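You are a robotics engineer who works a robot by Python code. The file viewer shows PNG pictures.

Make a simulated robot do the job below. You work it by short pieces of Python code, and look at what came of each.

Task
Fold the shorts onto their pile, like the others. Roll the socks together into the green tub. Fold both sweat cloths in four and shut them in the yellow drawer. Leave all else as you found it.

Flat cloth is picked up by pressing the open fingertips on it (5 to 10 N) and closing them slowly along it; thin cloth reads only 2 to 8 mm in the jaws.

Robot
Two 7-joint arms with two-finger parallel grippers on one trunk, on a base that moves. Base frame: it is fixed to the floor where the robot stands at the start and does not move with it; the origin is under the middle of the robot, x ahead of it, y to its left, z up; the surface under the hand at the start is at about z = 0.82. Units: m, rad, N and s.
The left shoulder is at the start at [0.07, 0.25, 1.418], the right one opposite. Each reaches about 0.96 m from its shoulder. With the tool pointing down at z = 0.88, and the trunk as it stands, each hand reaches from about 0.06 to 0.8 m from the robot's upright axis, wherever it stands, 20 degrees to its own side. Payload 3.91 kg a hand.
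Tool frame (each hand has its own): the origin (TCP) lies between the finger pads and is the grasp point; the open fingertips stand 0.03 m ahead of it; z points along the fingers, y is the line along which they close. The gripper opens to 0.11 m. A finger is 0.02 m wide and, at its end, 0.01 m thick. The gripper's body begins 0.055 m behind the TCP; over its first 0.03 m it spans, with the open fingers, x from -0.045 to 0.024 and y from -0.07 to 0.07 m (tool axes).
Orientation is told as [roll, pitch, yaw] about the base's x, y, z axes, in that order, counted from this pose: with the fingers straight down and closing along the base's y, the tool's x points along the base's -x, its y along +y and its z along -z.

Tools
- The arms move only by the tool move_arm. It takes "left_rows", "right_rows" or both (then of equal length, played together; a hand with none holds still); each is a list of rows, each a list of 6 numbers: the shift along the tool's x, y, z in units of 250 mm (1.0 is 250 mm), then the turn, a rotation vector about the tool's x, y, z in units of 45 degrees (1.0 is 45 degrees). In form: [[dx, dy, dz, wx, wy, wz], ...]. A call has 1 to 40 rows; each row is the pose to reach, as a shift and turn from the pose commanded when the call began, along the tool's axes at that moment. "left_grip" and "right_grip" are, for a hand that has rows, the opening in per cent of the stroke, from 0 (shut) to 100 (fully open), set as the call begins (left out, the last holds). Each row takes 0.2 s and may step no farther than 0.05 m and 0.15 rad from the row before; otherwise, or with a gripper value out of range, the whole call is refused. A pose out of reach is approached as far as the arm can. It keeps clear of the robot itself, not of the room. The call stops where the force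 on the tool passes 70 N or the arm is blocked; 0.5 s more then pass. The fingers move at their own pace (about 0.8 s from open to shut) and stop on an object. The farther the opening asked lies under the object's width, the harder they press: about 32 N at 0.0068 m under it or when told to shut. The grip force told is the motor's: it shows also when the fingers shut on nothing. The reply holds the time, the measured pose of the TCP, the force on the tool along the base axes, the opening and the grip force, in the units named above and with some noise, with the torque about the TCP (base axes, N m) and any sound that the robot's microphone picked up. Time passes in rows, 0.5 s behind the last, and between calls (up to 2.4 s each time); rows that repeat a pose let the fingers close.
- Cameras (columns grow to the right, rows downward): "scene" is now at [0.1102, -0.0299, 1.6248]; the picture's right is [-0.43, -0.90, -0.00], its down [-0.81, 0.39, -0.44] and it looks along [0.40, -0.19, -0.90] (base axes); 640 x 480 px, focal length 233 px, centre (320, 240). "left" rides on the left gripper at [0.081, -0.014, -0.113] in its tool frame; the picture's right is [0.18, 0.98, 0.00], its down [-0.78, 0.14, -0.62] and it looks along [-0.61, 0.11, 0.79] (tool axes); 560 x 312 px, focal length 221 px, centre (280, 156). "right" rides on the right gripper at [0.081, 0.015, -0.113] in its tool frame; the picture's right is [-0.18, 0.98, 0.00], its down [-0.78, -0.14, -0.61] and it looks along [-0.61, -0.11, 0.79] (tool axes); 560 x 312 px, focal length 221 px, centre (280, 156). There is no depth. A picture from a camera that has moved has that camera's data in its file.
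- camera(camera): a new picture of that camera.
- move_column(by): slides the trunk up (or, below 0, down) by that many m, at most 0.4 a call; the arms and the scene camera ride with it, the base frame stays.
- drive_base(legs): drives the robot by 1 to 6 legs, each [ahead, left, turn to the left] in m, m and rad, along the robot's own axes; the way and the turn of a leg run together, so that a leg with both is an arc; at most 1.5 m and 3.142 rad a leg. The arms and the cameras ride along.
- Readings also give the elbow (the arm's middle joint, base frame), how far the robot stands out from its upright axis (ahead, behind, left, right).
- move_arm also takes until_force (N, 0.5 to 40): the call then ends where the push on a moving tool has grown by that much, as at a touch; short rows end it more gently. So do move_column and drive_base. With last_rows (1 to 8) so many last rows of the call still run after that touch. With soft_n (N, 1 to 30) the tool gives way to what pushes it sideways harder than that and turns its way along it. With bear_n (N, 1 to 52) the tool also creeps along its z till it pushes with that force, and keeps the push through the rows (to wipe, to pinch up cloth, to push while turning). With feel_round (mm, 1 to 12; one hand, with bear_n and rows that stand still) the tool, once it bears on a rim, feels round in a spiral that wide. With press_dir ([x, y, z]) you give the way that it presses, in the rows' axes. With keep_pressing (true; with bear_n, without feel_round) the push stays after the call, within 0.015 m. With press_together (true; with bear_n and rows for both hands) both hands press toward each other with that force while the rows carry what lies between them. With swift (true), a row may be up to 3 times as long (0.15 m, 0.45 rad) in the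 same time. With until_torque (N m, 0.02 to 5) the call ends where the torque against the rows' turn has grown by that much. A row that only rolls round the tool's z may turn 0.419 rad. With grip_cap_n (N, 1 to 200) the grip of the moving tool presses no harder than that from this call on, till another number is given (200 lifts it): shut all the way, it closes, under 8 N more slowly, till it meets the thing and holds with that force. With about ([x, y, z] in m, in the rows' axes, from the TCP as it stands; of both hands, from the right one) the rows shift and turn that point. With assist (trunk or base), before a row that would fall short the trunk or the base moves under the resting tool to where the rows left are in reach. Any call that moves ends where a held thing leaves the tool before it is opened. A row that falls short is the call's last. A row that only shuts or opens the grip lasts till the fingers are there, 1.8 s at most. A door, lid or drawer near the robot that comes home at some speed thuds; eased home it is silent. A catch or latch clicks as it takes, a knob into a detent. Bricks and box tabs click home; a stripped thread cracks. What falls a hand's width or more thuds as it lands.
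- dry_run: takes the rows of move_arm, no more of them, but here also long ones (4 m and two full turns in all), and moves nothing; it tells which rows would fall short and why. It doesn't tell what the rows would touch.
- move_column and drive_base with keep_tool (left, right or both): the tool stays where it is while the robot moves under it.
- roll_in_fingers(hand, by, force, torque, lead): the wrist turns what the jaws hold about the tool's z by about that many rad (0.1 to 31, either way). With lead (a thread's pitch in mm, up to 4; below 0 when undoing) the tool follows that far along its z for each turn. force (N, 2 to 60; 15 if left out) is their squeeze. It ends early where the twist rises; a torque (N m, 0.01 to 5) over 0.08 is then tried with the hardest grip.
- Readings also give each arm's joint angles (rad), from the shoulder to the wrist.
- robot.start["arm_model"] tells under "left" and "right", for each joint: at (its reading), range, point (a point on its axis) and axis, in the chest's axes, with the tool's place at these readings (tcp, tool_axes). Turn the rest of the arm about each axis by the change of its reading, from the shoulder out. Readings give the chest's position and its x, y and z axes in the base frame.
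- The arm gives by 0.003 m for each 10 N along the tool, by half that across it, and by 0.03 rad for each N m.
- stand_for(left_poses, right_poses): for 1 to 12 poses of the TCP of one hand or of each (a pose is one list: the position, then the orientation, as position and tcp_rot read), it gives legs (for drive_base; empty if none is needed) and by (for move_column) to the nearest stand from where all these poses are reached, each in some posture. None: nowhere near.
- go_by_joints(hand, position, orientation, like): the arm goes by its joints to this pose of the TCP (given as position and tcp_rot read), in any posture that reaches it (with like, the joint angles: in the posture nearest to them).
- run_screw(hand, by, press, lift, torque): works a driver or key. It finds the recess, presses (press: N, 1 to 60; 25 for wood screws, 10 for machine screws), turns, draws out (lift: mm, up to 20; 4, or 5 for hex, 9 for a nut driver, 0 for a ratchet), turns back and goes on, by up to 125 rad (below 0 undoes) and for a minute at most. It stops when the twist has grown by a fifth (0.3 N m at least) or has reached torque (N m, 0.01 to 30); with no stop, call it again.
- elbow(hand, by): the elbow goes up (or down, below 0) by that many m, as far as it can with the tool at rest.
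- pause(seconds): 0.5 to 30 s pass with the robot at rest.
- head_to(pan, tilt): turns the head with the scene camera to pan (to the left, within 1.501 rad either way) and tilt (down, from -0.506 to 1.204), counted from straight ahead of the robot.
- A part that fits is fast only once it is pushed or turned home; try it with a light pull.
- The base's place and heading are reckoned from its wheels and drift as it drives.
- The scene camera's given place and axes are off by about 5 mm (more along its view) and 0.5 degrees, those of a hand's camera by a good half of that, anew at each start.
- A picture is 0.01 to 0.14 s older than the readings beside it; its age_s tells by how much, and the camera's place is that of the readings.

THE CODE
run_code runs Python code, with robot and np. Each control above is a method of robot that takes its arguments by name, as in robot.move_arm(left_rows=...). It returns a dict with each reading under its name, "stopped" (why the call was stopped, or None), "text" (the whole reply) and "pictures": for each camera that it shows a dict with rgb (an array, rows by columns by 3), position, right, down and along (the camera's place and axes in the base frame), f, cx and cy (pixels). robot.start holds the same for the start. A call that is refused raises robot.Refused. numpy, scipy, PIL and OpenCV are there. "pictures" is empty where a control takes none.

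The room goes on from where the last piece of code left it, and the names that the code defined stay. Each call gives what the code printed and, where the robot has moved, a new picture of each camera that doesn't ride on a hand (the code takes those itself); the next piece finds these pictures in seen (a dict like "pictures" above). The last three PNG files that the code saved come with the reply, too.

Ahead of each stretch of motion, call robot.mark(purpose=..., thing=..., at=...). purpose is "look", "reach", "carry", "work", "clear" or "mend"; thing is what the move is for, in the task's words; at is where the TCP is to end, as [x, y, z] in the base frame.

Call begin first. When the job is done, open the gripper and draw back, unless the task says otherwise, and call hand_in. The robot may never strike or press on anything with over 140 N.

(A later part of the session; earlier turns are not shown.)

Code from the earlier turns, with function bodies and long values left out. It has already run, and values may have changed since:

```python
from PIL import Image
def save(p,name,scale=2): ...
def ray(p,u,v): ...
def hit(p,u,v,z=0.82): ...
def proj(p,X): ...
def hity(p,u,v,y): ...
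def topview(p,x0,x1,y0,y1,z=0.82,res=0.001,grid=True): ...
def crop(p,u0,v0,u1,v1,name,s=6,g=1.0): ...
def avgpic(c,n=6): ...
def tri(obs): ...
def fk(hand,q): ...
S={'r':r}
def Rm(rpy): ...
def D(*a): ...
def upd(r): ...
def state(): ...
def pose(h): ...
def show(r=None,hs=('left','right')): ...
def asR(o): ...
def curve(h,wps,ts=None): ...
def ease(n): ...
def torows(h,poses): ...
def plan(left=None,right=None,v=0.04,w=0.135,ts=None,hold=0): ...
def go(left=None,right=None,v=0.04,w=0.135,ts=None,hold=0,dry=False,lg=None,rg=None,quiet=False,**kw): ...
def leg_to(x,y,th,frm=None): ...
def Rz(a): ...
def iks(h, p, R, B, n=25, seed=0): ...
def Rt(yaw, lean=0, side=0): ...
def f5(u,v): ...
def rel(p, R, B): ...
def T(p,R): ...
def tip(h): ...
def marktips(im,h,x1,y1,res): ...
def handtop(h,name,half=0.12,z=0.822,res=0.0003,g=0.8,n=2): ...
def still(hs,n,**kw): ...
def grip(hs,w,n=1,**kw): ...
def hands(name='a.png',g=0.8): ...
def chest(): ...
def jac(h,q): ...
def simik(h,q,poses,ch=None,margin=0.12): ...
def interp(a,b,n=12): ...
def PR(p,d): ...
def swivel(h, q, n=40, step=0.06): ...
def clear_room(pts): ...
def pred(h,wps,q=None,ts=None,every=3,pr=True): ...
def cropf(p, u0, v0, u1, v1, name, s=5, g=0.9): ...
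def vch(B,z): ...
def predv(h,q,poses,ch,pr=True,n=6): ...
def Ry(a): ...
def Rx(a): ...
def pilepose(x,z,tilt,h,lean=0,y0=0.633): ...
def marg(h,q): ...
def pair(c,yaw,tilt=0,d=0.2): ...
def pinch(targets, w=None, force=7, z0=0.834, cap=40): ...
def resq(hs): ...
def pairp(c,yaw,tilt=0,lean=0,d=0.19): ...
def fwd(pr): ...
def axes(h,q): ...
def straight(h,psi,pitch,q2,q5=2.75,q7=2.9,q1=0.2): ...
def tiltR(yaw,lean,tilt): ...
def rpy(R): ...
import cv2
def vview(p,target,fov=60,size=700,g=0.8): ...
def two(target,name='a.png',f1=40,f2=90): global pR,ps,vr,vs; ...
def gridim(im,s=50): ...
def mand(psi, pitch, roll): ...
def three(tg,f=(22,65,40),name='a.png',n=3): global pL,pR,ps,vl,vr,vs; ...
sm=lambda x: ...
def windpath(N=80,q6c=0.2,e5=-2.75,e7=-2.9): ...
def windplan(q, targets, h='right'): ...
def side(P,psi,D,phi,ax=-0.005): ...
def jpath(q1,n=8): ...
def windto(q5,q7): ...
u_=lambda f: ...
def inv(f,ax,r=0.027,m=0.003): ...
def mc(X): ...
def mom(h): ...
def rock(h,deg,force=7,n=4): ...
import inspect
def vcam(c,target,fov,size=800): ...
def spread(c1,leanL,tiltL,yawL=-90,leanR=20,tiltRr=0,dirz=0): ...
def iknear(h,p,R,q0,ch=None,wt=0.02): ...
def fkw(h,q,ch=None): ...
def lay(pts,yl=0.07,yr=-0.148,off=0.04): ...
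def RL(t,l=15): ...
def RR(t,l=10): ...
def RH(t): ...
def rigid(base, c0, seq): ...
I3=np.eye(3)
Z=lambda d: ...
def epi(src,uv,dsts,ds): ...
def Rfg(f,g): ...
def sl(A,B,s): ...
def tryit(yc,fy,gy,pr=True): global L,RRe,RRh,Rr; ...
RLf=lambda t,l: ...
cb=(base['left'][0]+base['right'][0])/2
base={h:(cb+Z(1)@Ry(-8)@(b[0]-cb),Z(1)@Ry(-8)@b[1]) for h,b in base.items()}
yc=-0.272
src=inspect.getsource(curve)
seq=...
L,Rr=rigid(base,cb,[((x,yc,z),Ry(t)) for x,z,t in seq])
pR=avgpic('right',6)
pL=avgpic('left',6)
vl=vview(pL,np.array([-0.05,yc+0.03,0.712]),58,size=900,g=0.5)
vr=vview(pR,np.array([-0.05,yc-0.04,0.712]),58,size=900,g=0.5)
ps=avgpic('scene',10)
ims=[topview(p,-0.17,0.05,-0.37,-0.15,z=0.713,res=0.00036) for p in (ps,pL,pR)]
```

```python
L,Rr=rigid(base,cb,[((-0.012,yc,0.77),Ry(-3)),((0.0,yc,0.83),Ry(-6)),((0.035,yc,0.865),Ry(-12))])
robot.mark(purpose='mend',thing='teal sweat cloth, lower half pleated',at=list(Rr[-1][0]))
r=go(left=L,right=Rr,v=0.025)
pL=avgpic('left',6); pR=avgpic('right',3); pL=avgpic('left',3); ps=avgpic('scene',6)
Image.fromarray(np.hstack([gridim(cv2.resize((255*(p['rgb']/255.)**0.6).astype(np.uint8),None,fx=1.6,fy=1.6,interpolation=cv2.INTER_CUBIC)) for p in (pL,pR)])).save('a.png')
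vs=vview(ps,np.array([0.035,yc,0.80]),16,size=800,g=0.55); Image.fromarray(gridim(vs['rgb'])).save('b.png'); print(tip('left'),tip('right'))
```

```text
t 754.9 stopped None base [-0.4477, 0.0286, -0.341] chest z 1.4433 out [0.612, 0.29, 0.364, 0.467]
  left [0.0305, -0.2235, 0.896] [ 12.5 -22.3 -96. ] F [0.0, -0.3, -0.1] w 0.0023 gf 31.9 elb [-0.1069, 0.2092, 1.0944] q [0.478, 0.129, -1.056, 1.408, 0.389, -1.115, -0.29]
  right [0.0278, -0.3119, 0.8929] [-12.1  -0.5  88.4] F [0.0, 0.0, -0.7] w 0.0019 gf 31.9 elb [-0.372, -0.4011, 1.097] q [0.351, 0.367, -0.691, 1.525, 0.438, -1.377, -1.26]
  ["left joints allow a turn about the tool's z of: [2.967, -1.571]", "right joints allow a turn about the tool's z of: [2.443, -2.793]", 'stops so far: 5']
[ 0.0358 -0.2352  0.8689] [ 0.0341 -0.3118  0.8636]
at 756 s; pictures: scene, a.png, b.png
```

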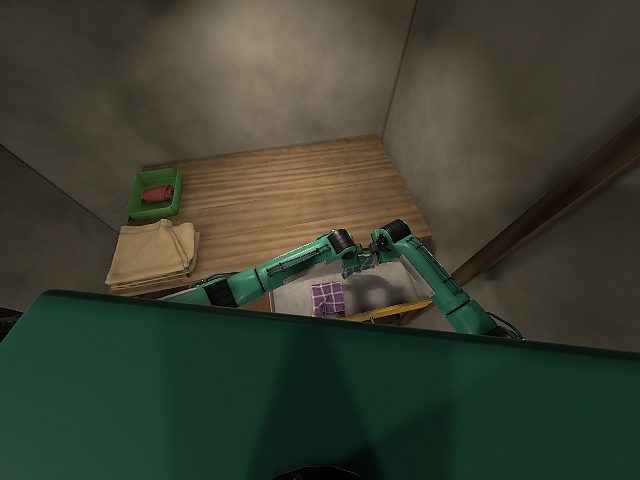

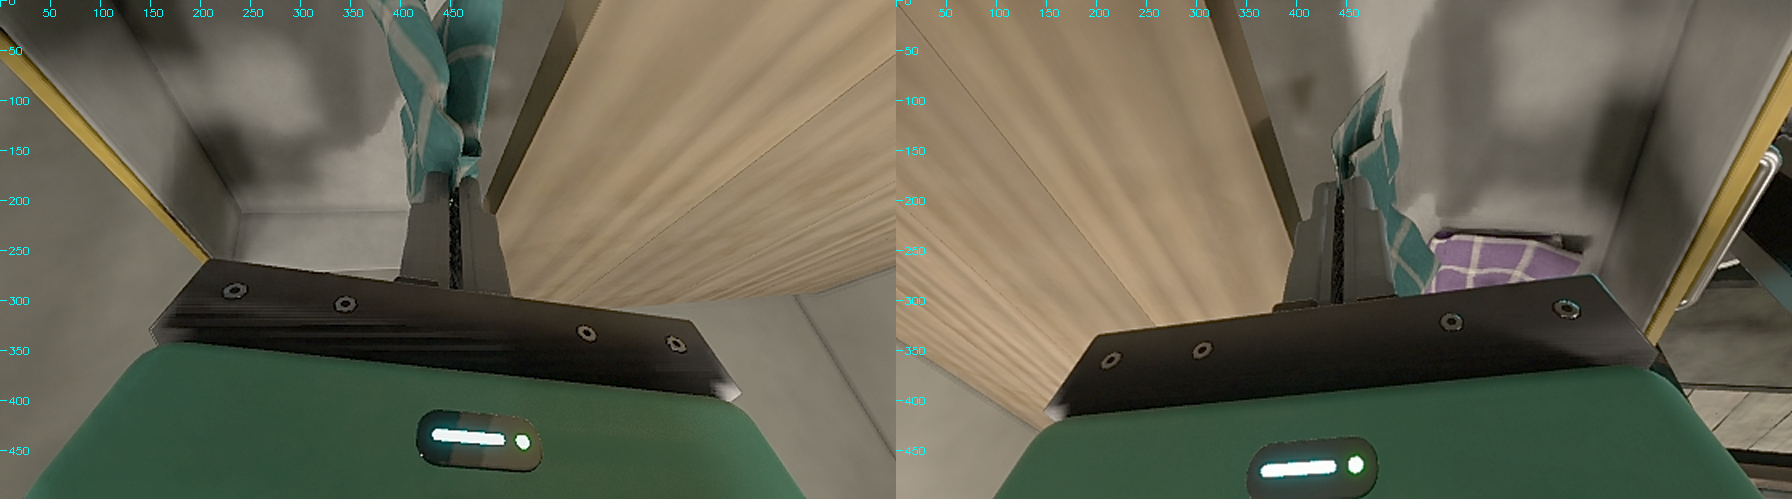

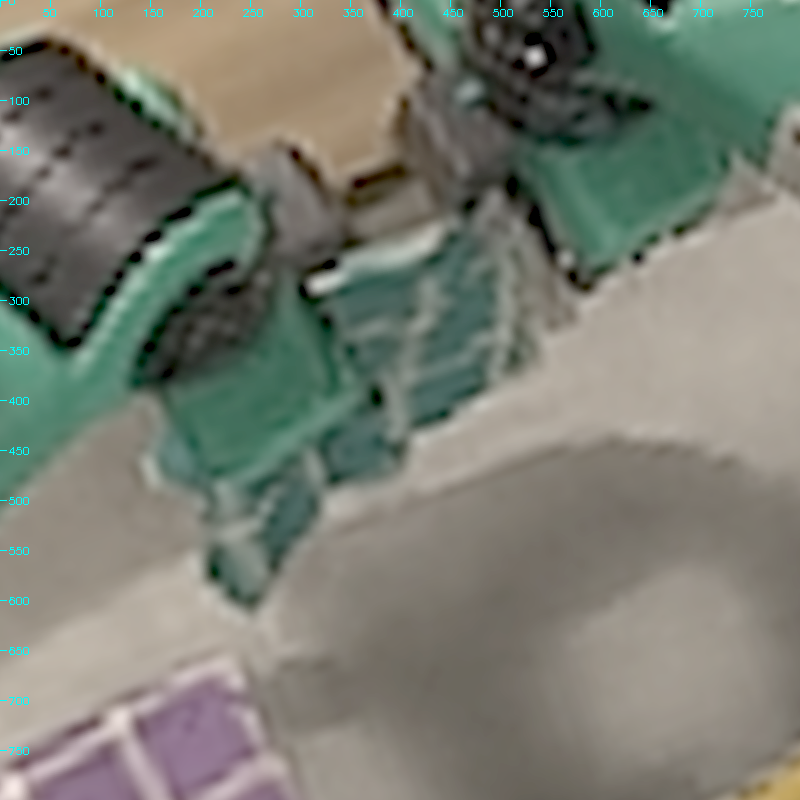

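```python
seq=[(-0.05,0.858,10),(-0.112,0.845,24),(-0.114,0.82,28),(-0.082,0.80,25),(-0.048,0.776,18),(-0.02,0.749,8),(0.002,0.724,-3)]
L,Rr=rigid(base,cb,[((x,yc-0.005,z),Ry(t)) for x,z,t in seq])
o=pred('right',Rr,pr=False); o2=pred('left',L,pr=False); print(min(clear_room(a[1]) for a in o),max(a[2] for a in o+o2))
robot.mark(purpose='mend',thing='teal sweat cloth, lay flat in the yellow drawer',at=list(Rr[-1][0]))
r=go(left=L,right=Rr,v=0.015,w=0.08)
pR=avgpic('right',5); pL=avgpic('left',5); ps=avgpic('scene',6)
vl=vview(pL,np.array([-0.05,yc+0.03,0.712]),58,size=900,g=0.5); vr=vview(pR,np.array([-0.05,yc-0.04,0.712]),58,size=900,g=0.5)
Image.fromarray(np.hstack([gridim(vl['rgb']),gridim(vr['rgb'])])).save('a.png'); print(tip('left'),tip('right'))
ims=[topview(p,-0.17,0.05,-0.37,-0.15,z=0.71,res=0.00036) for p in (ps,pL,pR)]
Image.fromarray((255*(np.hstack([np.array(i) for i in ims])/255.)**0.6).astype(np.uint8)).save('b.png')
```

```text
0.14602535175508086 5.661048867003676e-16
t 764.3 stopped None base [-0.4477, 0.0286, -0.341] chest z 1.444 out [0.597, 0.29, 0.317, 0.427]
  left [0.001, -0.2243, 0.7536] [  2.9 -22.7 -92.4] F [0.0, -0.6, 0.6] w 0.0023 gf 32.3 elb [-0.1411, 0.1593, 1.0849] q [0.429, -0.019, -1.033, 0.918, 0.539, -0.812, -0.501]
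  right [-0.0003, -0.3165, 0.7505] [-3.1 -0.1 88.4] F [-0.8, 1.8, -0.4] w 0.0019 gf 32.0 elb [-0.3501, -0.3628, 1.0864] q [0.372, 0.26, -0.763, 1.075, 0.457, -1.166, -1.361]
  ["left joints allow a turn about the tool's z of: [2.967, -1.396]", "right joints allow a turn about the tool's z of: [3.142, -1.92]", 'stops so far: 5']
[ 0.002  -0.2359  0.726 ] [ 0.0013 -0.3165  0.7205]
at 764 s; pictures: scene, a.png, b.png
```

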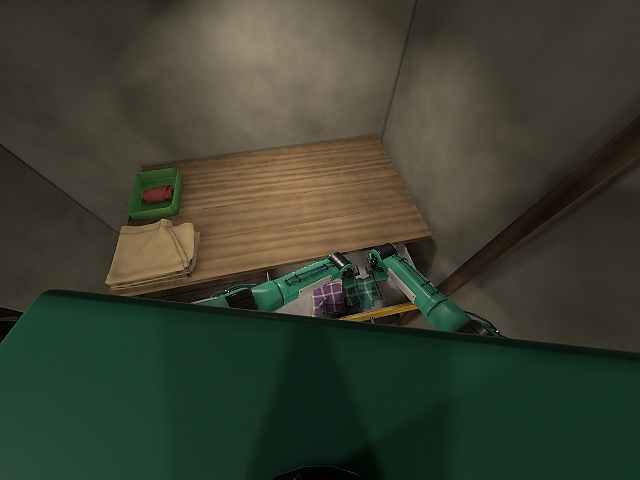

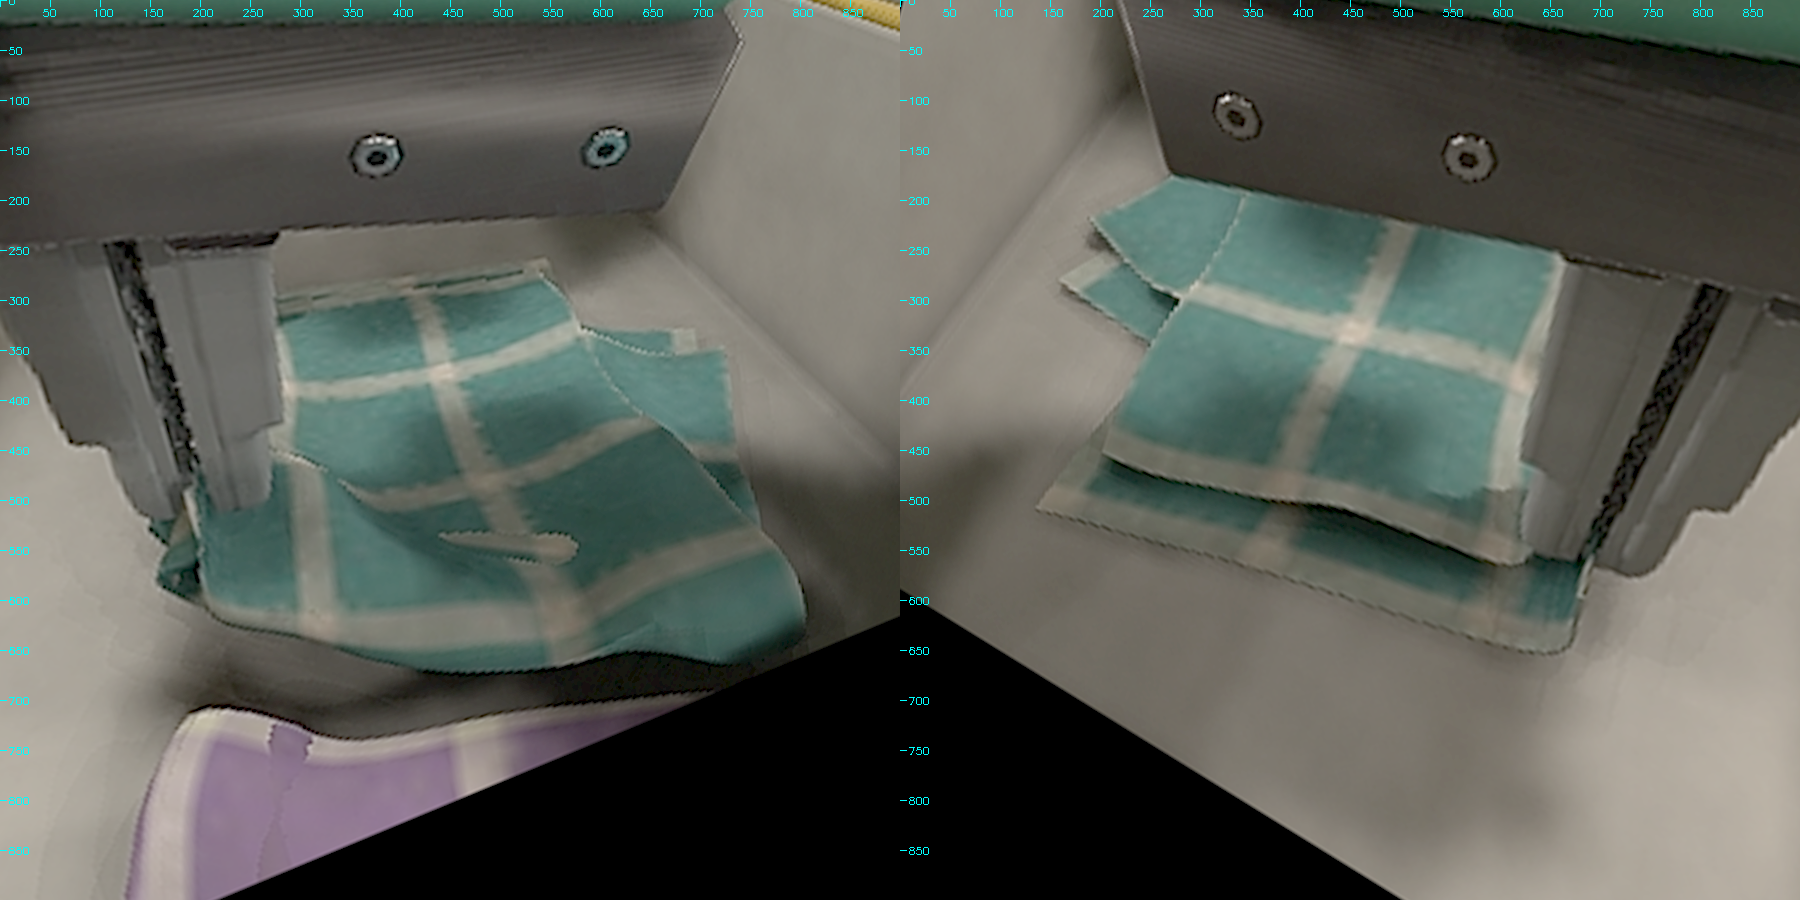

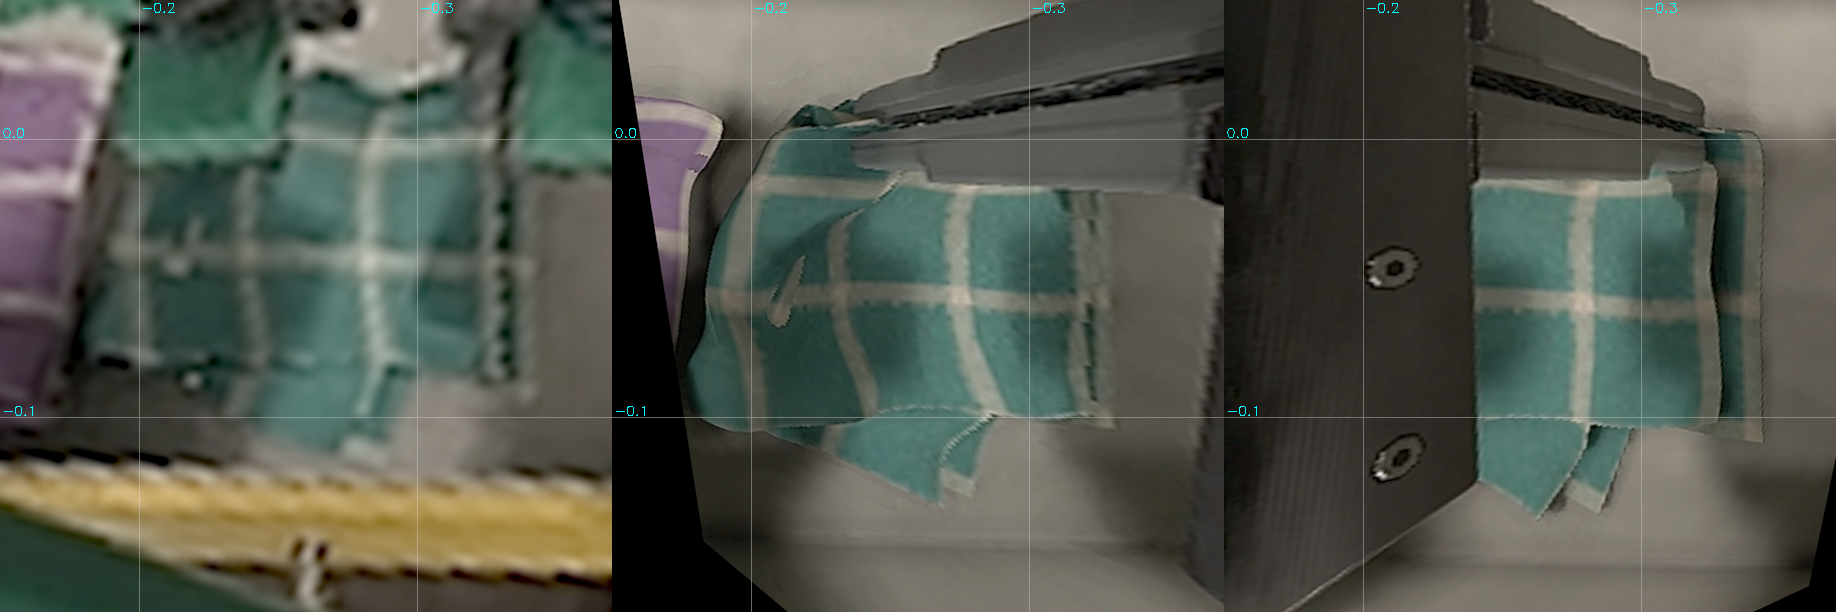

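```python
import inspect,time
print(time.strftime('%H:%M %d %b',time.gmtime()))
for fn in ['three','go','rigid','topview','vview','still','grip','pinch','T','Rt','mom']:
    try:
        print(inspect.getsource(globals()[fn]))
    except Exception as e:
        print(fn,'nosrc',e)
show(S['r'],['left','right'])
three(np.array([-0.06,-0.27,0.71]),500)
```

```text
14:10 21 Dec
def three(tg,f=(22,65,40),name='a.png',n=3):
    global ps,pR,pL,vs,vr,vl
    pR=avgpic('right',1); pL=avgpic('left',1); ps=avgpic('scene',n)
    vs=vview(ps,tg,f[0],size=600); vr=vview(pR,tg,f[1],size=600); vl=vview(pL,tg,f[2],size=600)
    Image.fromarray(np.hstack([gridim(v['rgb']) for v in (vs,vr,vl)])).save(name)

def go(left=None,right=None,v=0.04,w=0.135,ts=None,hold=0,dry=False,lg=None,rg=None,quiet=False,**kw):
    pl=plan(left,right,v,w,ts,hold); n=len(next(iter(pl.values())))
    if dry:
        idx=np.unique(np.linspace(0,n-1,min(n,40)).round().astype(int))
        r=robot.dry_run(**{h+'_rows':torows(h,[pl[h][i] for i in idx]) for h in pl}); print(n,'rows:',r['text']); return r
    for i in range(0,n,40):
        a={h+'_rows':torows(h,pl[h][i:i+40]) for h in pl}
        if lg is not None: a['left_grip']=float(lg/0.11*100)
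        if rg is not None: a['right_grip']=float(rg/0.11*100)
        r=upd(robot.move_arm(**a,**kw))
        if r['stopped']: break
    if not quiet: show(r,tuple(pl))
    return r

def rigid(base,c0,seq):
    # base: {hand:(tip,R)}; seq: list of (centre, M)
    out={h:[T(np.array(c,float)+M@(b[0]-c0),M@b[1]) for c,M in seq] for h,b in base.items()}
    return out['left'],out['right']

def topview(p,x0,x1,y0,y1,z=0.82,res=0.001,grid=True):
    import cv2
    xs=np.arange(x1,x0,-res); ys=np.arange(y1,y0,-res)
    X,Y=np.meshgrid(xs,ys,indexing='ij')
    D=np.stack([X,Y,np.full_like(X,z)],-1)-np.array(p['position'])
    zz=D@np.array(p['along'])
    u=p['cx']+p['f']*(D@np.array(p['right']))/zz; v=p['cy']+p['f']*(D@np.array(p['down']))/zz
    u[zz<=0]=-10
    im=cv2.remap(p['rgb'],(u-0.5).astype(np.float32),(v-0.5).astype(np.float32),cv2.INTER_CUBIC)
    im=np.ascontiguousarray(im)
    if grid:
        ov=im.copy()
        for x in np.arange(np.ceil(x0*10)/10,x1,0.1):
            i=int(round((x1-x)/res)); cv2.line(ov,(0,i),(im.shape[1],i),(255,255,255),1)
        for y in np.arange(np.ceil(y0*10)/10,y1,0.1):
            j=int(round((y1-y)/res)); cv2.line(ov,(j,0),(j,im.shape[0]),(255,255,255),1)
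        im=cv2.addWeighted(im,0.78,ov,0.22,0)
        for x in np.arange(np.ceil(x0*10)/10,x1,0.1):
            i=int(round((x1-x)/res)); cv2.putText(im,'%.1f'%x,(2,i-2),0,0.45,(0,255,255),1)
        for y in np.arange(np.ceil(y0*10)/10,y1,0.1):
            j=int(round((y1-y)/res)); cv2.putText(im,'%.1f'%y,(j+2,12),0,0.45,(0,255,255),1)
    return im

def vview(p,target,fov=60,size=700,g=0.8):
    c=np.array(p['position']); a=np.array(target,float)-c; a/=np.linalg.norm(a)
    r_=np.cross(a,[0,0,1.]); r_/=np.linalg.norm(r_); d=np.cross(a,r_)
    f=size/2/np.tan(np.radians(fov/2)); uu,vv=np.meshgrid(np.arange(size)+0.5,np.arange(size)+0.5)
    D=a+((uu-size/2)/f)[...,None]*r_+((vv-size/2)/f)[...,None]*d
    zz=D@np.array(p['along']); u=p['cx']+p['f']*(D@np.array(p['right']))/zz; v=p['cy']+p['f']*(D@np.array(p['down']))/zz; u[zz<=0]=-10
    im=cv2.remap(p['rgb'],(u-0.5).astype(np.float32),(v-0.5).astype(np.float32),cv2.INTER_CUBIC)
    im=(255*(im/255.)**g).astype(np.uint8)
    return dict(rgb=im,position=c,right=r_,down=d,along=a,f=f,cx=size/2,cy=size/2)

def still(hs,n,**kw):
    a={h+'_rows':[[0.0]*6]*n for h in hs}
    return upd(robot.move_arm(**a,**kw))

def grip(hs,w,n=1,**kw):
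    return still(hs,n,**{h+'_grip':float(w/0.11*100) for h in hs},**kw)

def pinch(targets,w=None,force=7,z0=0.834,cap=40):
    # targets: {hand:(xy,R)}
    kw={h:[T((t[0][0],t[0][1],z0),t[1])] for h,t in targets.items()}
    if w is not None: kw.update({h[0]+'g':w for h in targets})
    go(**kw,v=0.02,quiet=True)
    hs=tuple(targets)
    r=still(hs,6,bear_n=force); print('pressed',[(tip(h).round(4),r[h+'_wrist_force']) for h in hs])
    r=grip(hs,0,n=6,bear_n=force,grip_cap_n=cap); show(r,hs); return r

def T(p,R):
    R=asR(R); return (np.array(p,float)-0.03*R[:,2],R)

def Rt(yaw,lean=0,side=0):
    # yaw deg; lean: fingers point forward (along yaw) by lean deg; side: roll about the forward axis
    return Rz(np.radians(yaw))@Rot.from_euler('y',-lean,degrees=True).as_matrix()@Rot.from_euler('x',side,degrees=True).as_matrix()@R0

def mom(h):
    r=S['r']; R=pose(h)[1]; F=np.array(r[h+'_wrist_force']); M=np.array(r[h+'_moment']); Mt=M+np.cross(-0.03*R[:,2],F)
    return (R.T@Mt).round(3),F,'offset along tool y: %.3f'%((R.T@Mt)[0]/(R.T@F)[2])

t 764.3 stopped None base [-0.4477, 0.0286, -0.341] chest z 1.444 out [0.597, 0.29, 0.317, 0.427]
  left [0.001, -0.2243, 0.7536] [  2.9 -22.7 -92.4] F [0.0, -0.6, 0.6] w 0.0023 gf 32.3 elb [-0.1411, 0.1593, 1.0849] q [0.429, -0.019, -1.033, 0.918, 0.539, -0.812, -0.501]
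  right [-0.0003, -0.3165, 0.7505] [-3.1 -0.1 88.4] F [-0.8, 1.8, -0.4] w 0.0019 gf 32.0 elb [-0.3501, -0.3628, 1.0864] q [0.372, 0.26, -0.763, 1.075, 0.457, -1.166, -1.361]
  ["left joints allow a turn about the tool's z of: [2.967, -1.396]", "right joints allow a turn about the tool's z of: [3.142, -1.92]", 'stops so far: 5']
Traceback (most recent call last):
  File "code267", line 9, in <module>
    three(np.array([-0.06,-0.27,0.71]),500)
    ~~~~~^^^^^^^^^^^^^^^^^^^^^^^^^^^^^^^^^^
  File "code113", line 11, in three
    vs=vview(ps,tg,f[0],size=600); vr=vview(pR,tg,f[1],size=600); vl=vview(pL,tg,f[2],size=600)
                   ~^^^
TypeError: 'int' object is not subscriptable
at 764 s; pictures: none, as the robot has not moved
```

```python
three(np.array([-0.06,-0.27,0.71]),(22,80,60))
Image.fromarray(topview(ps,-0.25,0.2,-0.52,0.12,z=0.706,res=0.0008)).save('b.png')
Image.fromarray(np.hstack([pL['rgb'],pR['rgb']])).resize((1680,468)).save('c.png')
```

```text
at 764 s; pictures: a.png, b.png, c.png
```

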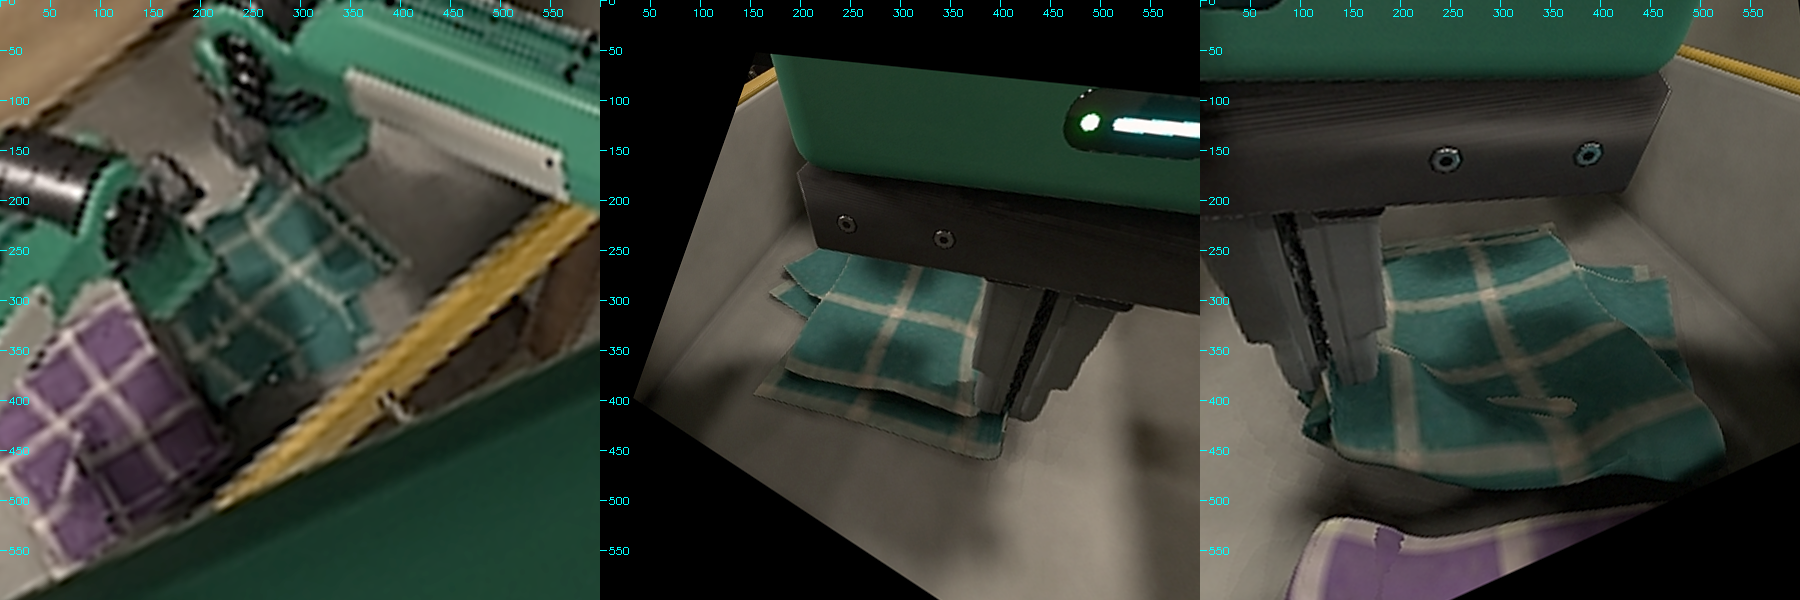

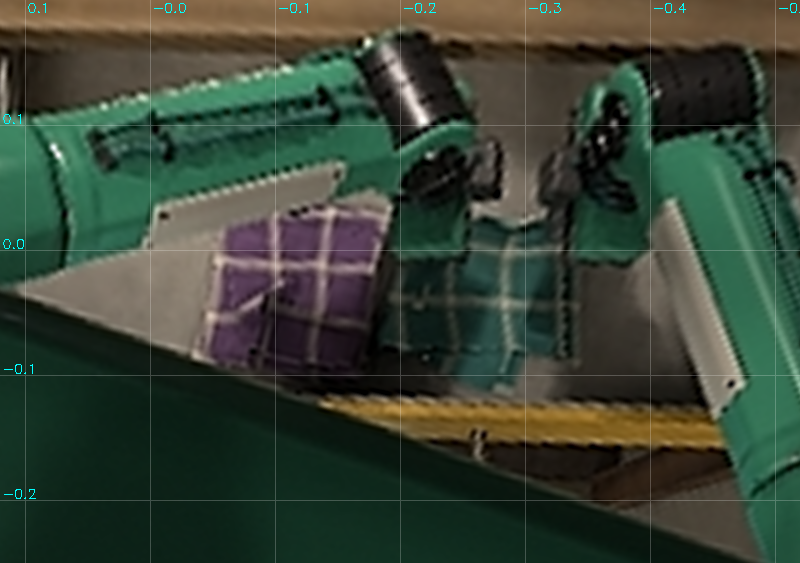

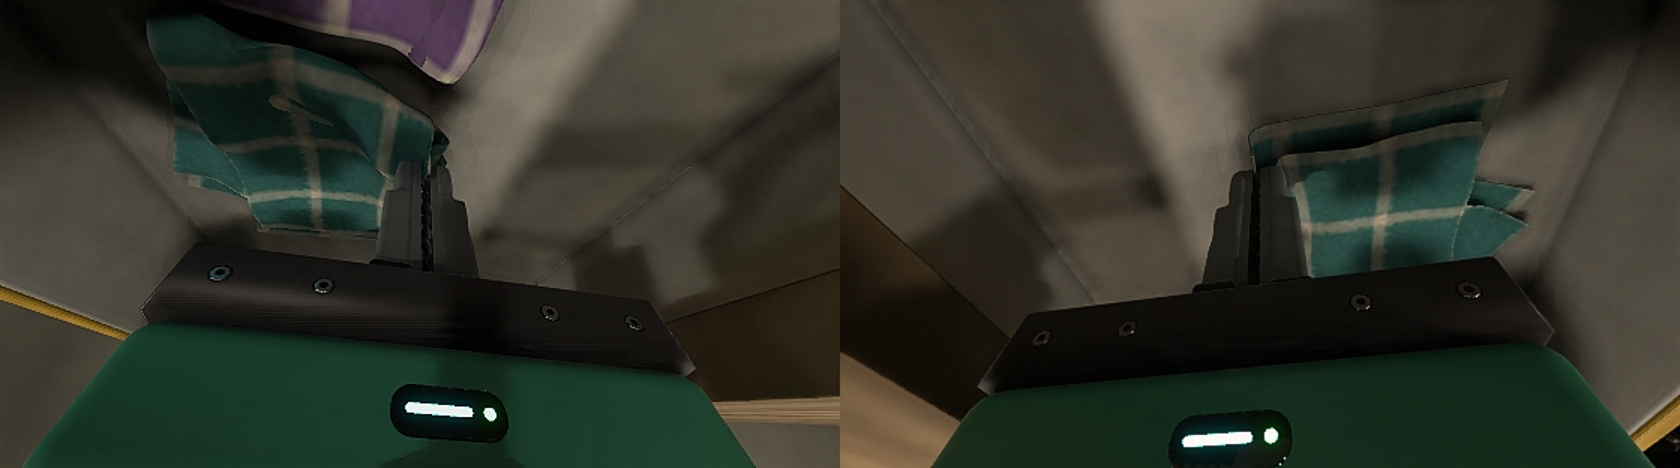

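```python
print(base,cb,yc)
for h in ('left','right'): print(h,tip(h).round(4),rpy(pose(h)[1]))
a=topview(pL,-0.17,0.05,-0.38,-0.15,z=0.710,res=0.0003); b=topview(pR,-0.17,0.05,-0.38,-0.15,z=0.710,res=0.0003)
g=lambda im:(255*(im/255.)**0.7).astype(np.uint8)
Image.fromarray(np.hstack([g(a),g(b)])).save('a.png')
vl2=vview(pL,tip('left'),35,size=700,g=0.6); vr2=vview(pR,tip('right'),35,size=700,g=0.6)
Image.fromarray(np.hstack([vl2['rgb'],vr2['rgb']])).save('b.png')
import os; print(sorted([(int(os.path.getmtime(f))%100000,f) for f in os.listdir('.') if f.endswith('.png')])[-20:])
```

```text
{'left': (array([-0.2113, -0.2237,  0.9194]), array([[ 0.0208,  0.9997, -0.0163],
       [ 0.9218, -0.0255, -0.3868],
       [-0.3871, -0.0069, -0.922 ]])), 'right': (array([-0.2115, -0.3013,  0.9149]), array([[-0.0282, -0.9996, -0.0006],
       [-0.9996,  0.0282, -0.0027],
       [ 0.0027,  0.0005, -1.    ]]))} [-0.2114 -0.2625  0.9171] -0.272
left [ 0.002  -0.2359  0.726 ] [ 0.05  -0.397 -1.613]
right [ 0.0013 -0.3165  0.7205] [-0.054 -0.001  1.542]
[(48344, 'left.png'), (48345, 'right.png'), (48907, 'scene.png'), (57136, 'top.png'), (57622, 'h.png'), (62219, 'c.png'), (62393, 'a.png'), (62393, 'b.png')]
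at 764 s; pictures: a.png, b.png
```

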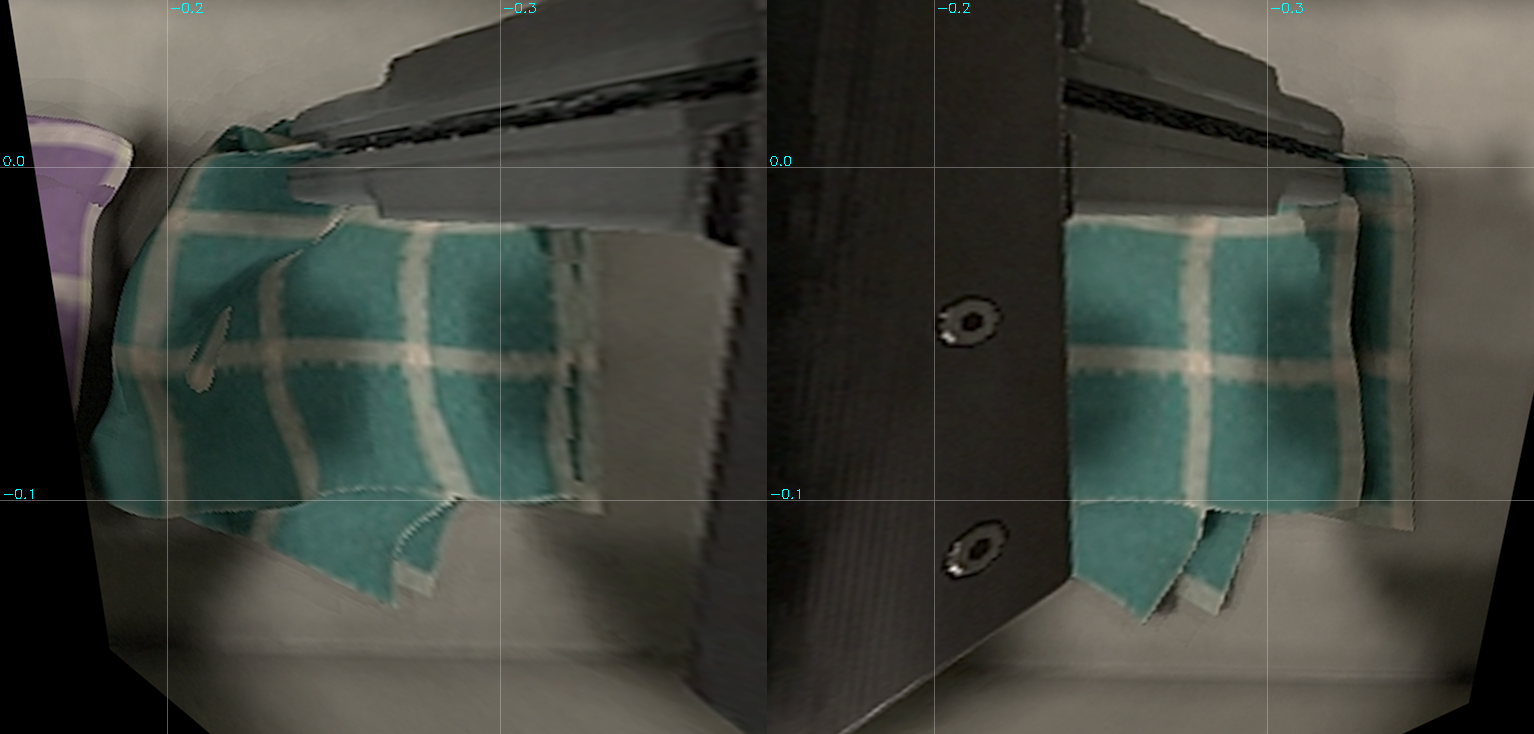

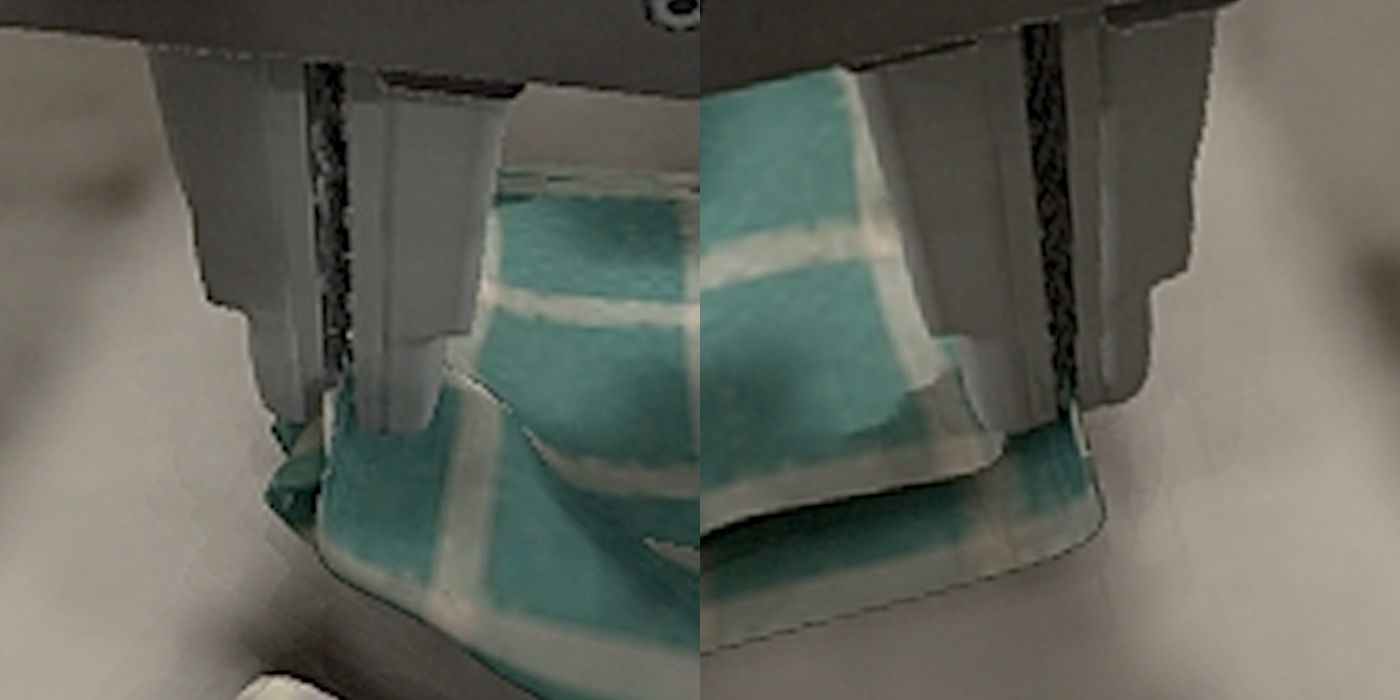

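```python
b2={h:(tip(h).copy(),pose(h)[1].copy()) for h in ('left','right')}
c2=(b2['left'][0]+b2['right'][0])/2; print(c2)
M0=Ry(-3)
L,Rr=rigid(b2,c2,[((-0.02,c2[1],0.79),I3),((-0.05,c2[1],0.865),I3)])
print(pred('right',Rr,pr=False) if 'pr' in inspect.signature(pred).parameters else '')
robot.mark(purpose='mend',thing='teal sweat cloth',at=[float(x) for x in L[-1][0]])
r=go(left=L,right=Rr,v=0.025,hold=2)
three(np.array([-0.05,-0.275,0.80]),(26,90,75))
Image.fromarray(np.hstack([g(pL['rgb']),g(pR['rgb'])])).resize((1680,468)).save('c.png')
```

```text
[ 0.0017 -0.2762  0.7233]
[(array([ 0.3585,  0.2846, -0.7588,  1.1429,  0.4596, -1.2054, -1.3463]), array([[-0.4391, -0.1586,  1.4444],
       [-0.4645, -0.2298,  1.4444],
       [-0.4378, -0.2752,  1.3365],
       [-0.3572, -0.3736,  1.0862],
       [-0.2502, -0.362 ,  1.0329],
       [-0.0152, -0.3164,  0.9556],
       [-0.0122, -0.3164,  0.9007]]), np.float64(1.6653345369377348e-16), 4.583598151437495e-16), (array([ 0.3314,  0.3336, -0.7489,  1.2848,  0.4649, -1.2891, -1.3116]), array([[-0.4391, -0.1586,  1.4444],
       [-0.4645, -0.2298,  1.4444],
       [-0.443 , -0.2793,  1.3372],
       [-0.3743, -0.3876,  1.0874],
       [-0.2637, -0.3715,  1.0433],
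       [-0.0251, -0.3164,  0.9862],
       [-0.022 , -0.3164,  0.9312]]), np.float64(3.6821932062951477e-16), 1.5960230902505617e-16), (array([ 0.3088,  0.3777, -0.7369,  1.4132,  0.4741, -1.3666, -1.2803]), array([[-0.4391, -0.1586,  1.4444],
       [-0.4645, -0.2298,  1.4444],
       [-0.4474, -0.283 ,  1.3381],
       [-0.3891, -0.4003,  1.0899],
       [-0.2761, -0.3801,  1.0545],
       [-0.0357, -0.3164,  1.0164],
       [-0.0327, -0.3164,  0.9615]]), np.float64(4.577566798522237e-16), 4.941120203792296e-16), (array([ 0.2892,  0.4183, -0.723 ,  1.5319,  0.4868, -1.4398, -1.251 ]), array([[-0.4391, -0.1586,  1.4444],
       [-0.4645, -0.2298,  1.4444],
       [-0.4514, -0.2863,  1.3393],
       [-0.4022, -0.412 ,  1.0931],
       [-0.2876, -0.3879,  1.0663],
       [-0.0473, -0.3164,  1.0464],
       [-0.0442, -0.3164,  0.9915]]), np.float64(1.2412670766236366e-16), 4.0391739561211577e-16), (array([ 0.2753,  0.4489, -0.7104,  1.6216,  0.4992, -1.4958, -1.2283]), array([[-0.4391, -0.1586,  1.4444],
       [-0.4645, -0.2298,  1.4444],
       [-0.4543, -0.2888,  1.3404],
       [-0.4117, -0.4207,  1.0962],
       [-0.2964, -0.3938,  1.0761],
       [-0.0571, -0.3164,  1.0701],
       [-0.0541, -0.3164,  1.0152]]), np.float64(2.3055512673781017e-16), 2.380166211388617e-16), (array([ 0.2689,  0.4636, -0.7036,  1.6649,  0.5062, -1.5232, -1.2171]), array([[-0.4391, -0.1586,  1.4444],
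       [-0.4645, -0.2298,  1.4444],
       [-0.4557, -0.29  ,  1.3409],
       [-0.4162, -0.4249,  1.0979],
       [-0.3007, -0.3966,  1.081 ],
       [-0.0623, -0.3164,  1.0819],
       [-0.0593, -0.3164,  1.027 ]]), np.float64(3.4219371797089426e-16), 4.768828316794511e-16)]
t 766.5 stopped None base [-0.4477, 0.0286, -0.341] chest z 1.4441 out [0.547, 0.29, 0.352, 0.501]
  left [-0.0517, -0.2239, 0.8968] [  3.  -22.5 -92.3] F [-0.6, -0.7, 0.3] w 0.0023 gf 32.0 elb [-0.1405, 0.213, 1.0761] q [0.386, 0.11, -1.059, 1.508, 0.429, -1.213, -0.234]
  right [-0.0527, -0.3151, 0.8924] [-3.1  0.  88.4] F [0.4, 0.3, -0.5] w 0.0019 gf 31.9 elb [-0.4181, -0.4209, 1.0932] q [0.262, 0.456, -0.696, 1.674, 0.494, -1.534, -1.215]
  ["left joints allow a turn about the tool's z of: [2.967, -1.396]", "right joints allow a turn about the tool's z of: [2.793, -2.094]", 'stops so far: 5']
at 767 s; pictures: scene, a.png, c.png
```

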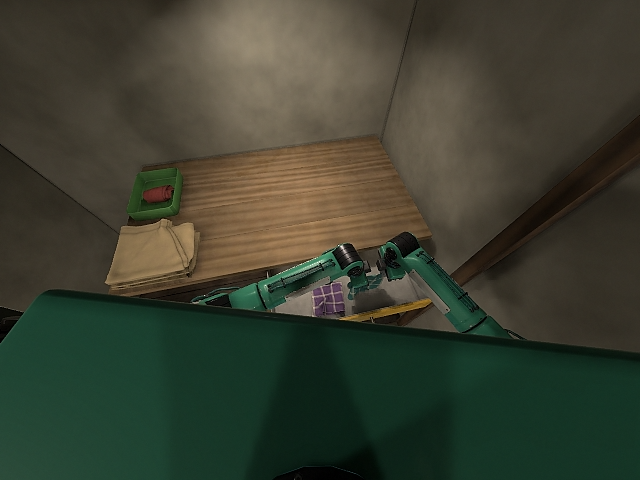

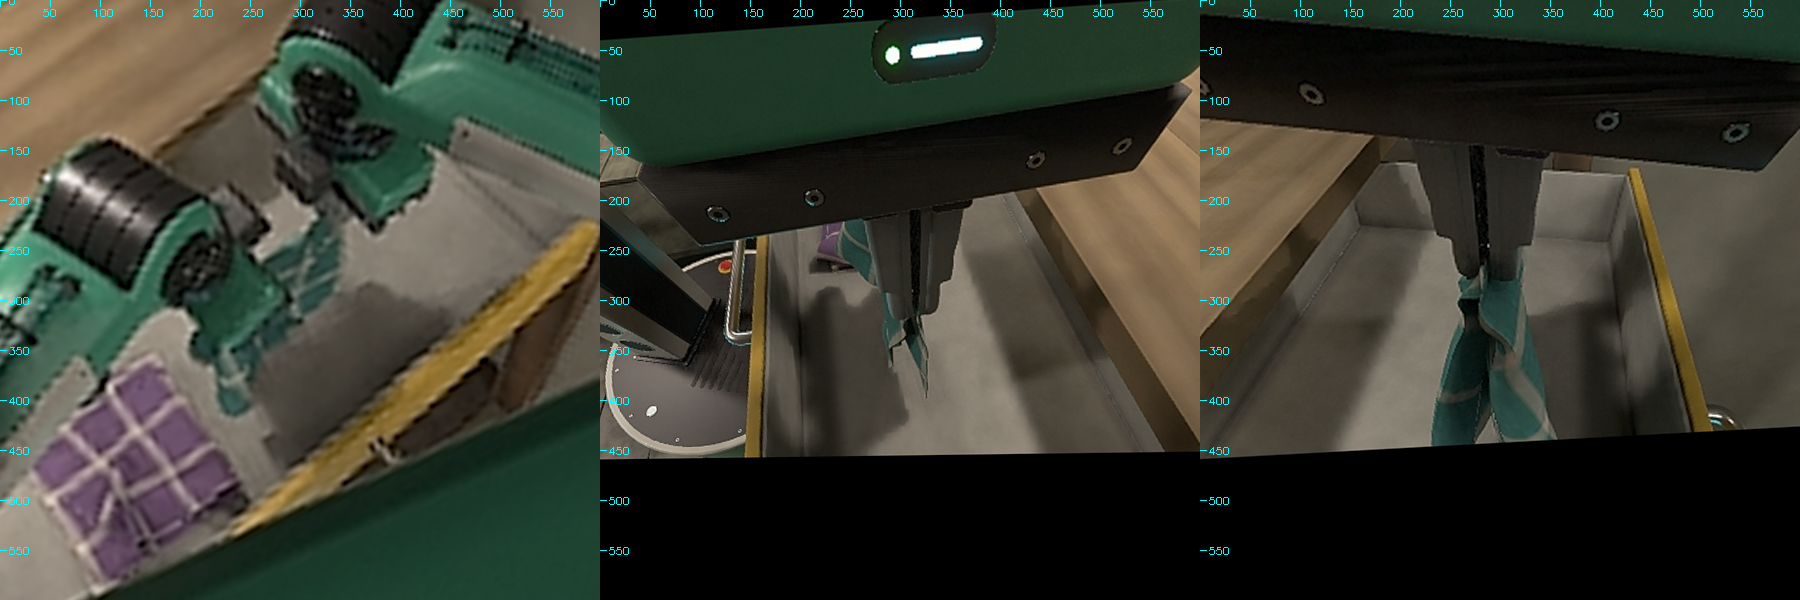

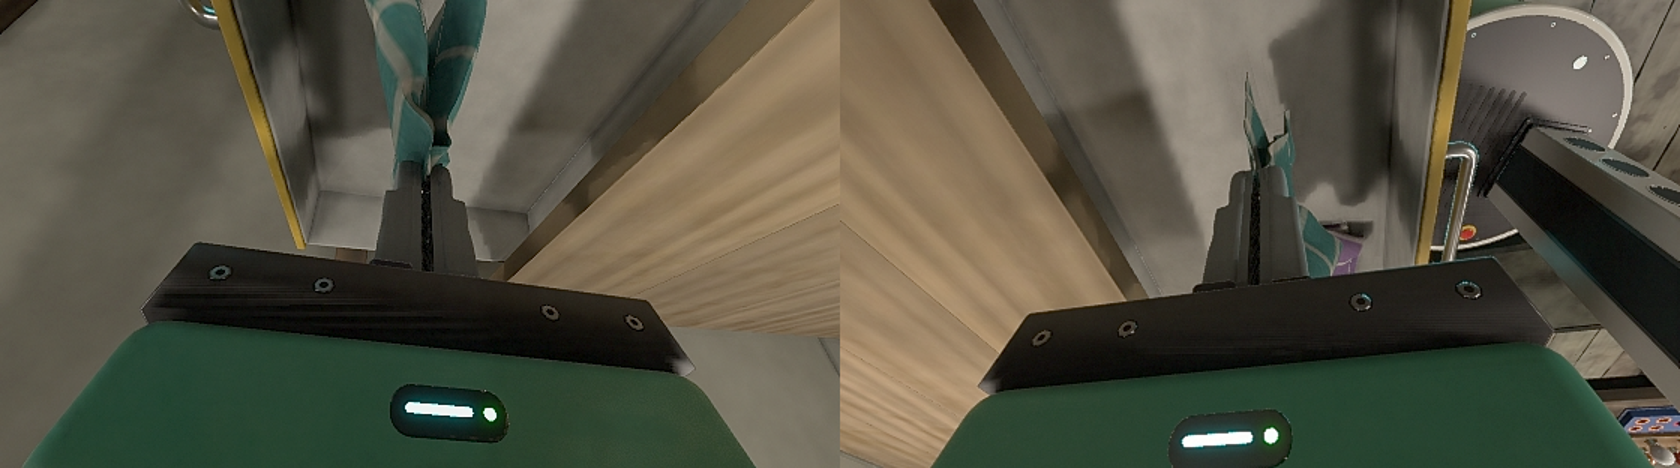

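```python
pL=avgpic('left',4); pR=avgpic('right',4); ps=avgpic('scene',6)
import cv2
a=cv2.resize(g(pL['rgb'])[0:140,225:345],None,fx=6,fy=6,interpolation=cv2.INTER_CUBIC)
b=cv2.resize(g(pR['rgb'])[30:170,230:350],None,fx=6,fy=6,interpolation=cv2.INTER_CUBIC)
Image.fromarray(np.hstack([a,b])).save('a.png')
def planeview(p,x,y0,y1,z0,z1,res=0.0004):
    ys=np.arange(y1,y0,-res); zs=np.arange(z1,z0,-res); Zz,Y=np.meshgrid(zs,ys,indexing='ij')
    D=np.stack([np.full_like(Y,x),Y,Zz],-1)-np.array(p['position']); zz=D@np.array(p['along'])
    u=p['cx']+p['f']*(D@np.array(p['right']))/zz; v=p['cy']+p['f']*(D@np.array(p['down']))/zz
    return cv2.remap(p['rgb'],(u-0.5).astype(np.float32),(v-0.5).astype(np.float32),cv2.INTER_CUBIC)
Image.fromarray(g(planeview(ps,-0.045,-0.42,-0.12,0.68,0.92))).save('b.png')
print(ps['position'],pL['position'],pR['position'])
```

```text
[-0.328  -0.007   1.6582] [-0.0666 -0.1048  0.9683] [-0.0761 -0.3932  1.0041]
at 767 s; pictures: a.png, b.png
```

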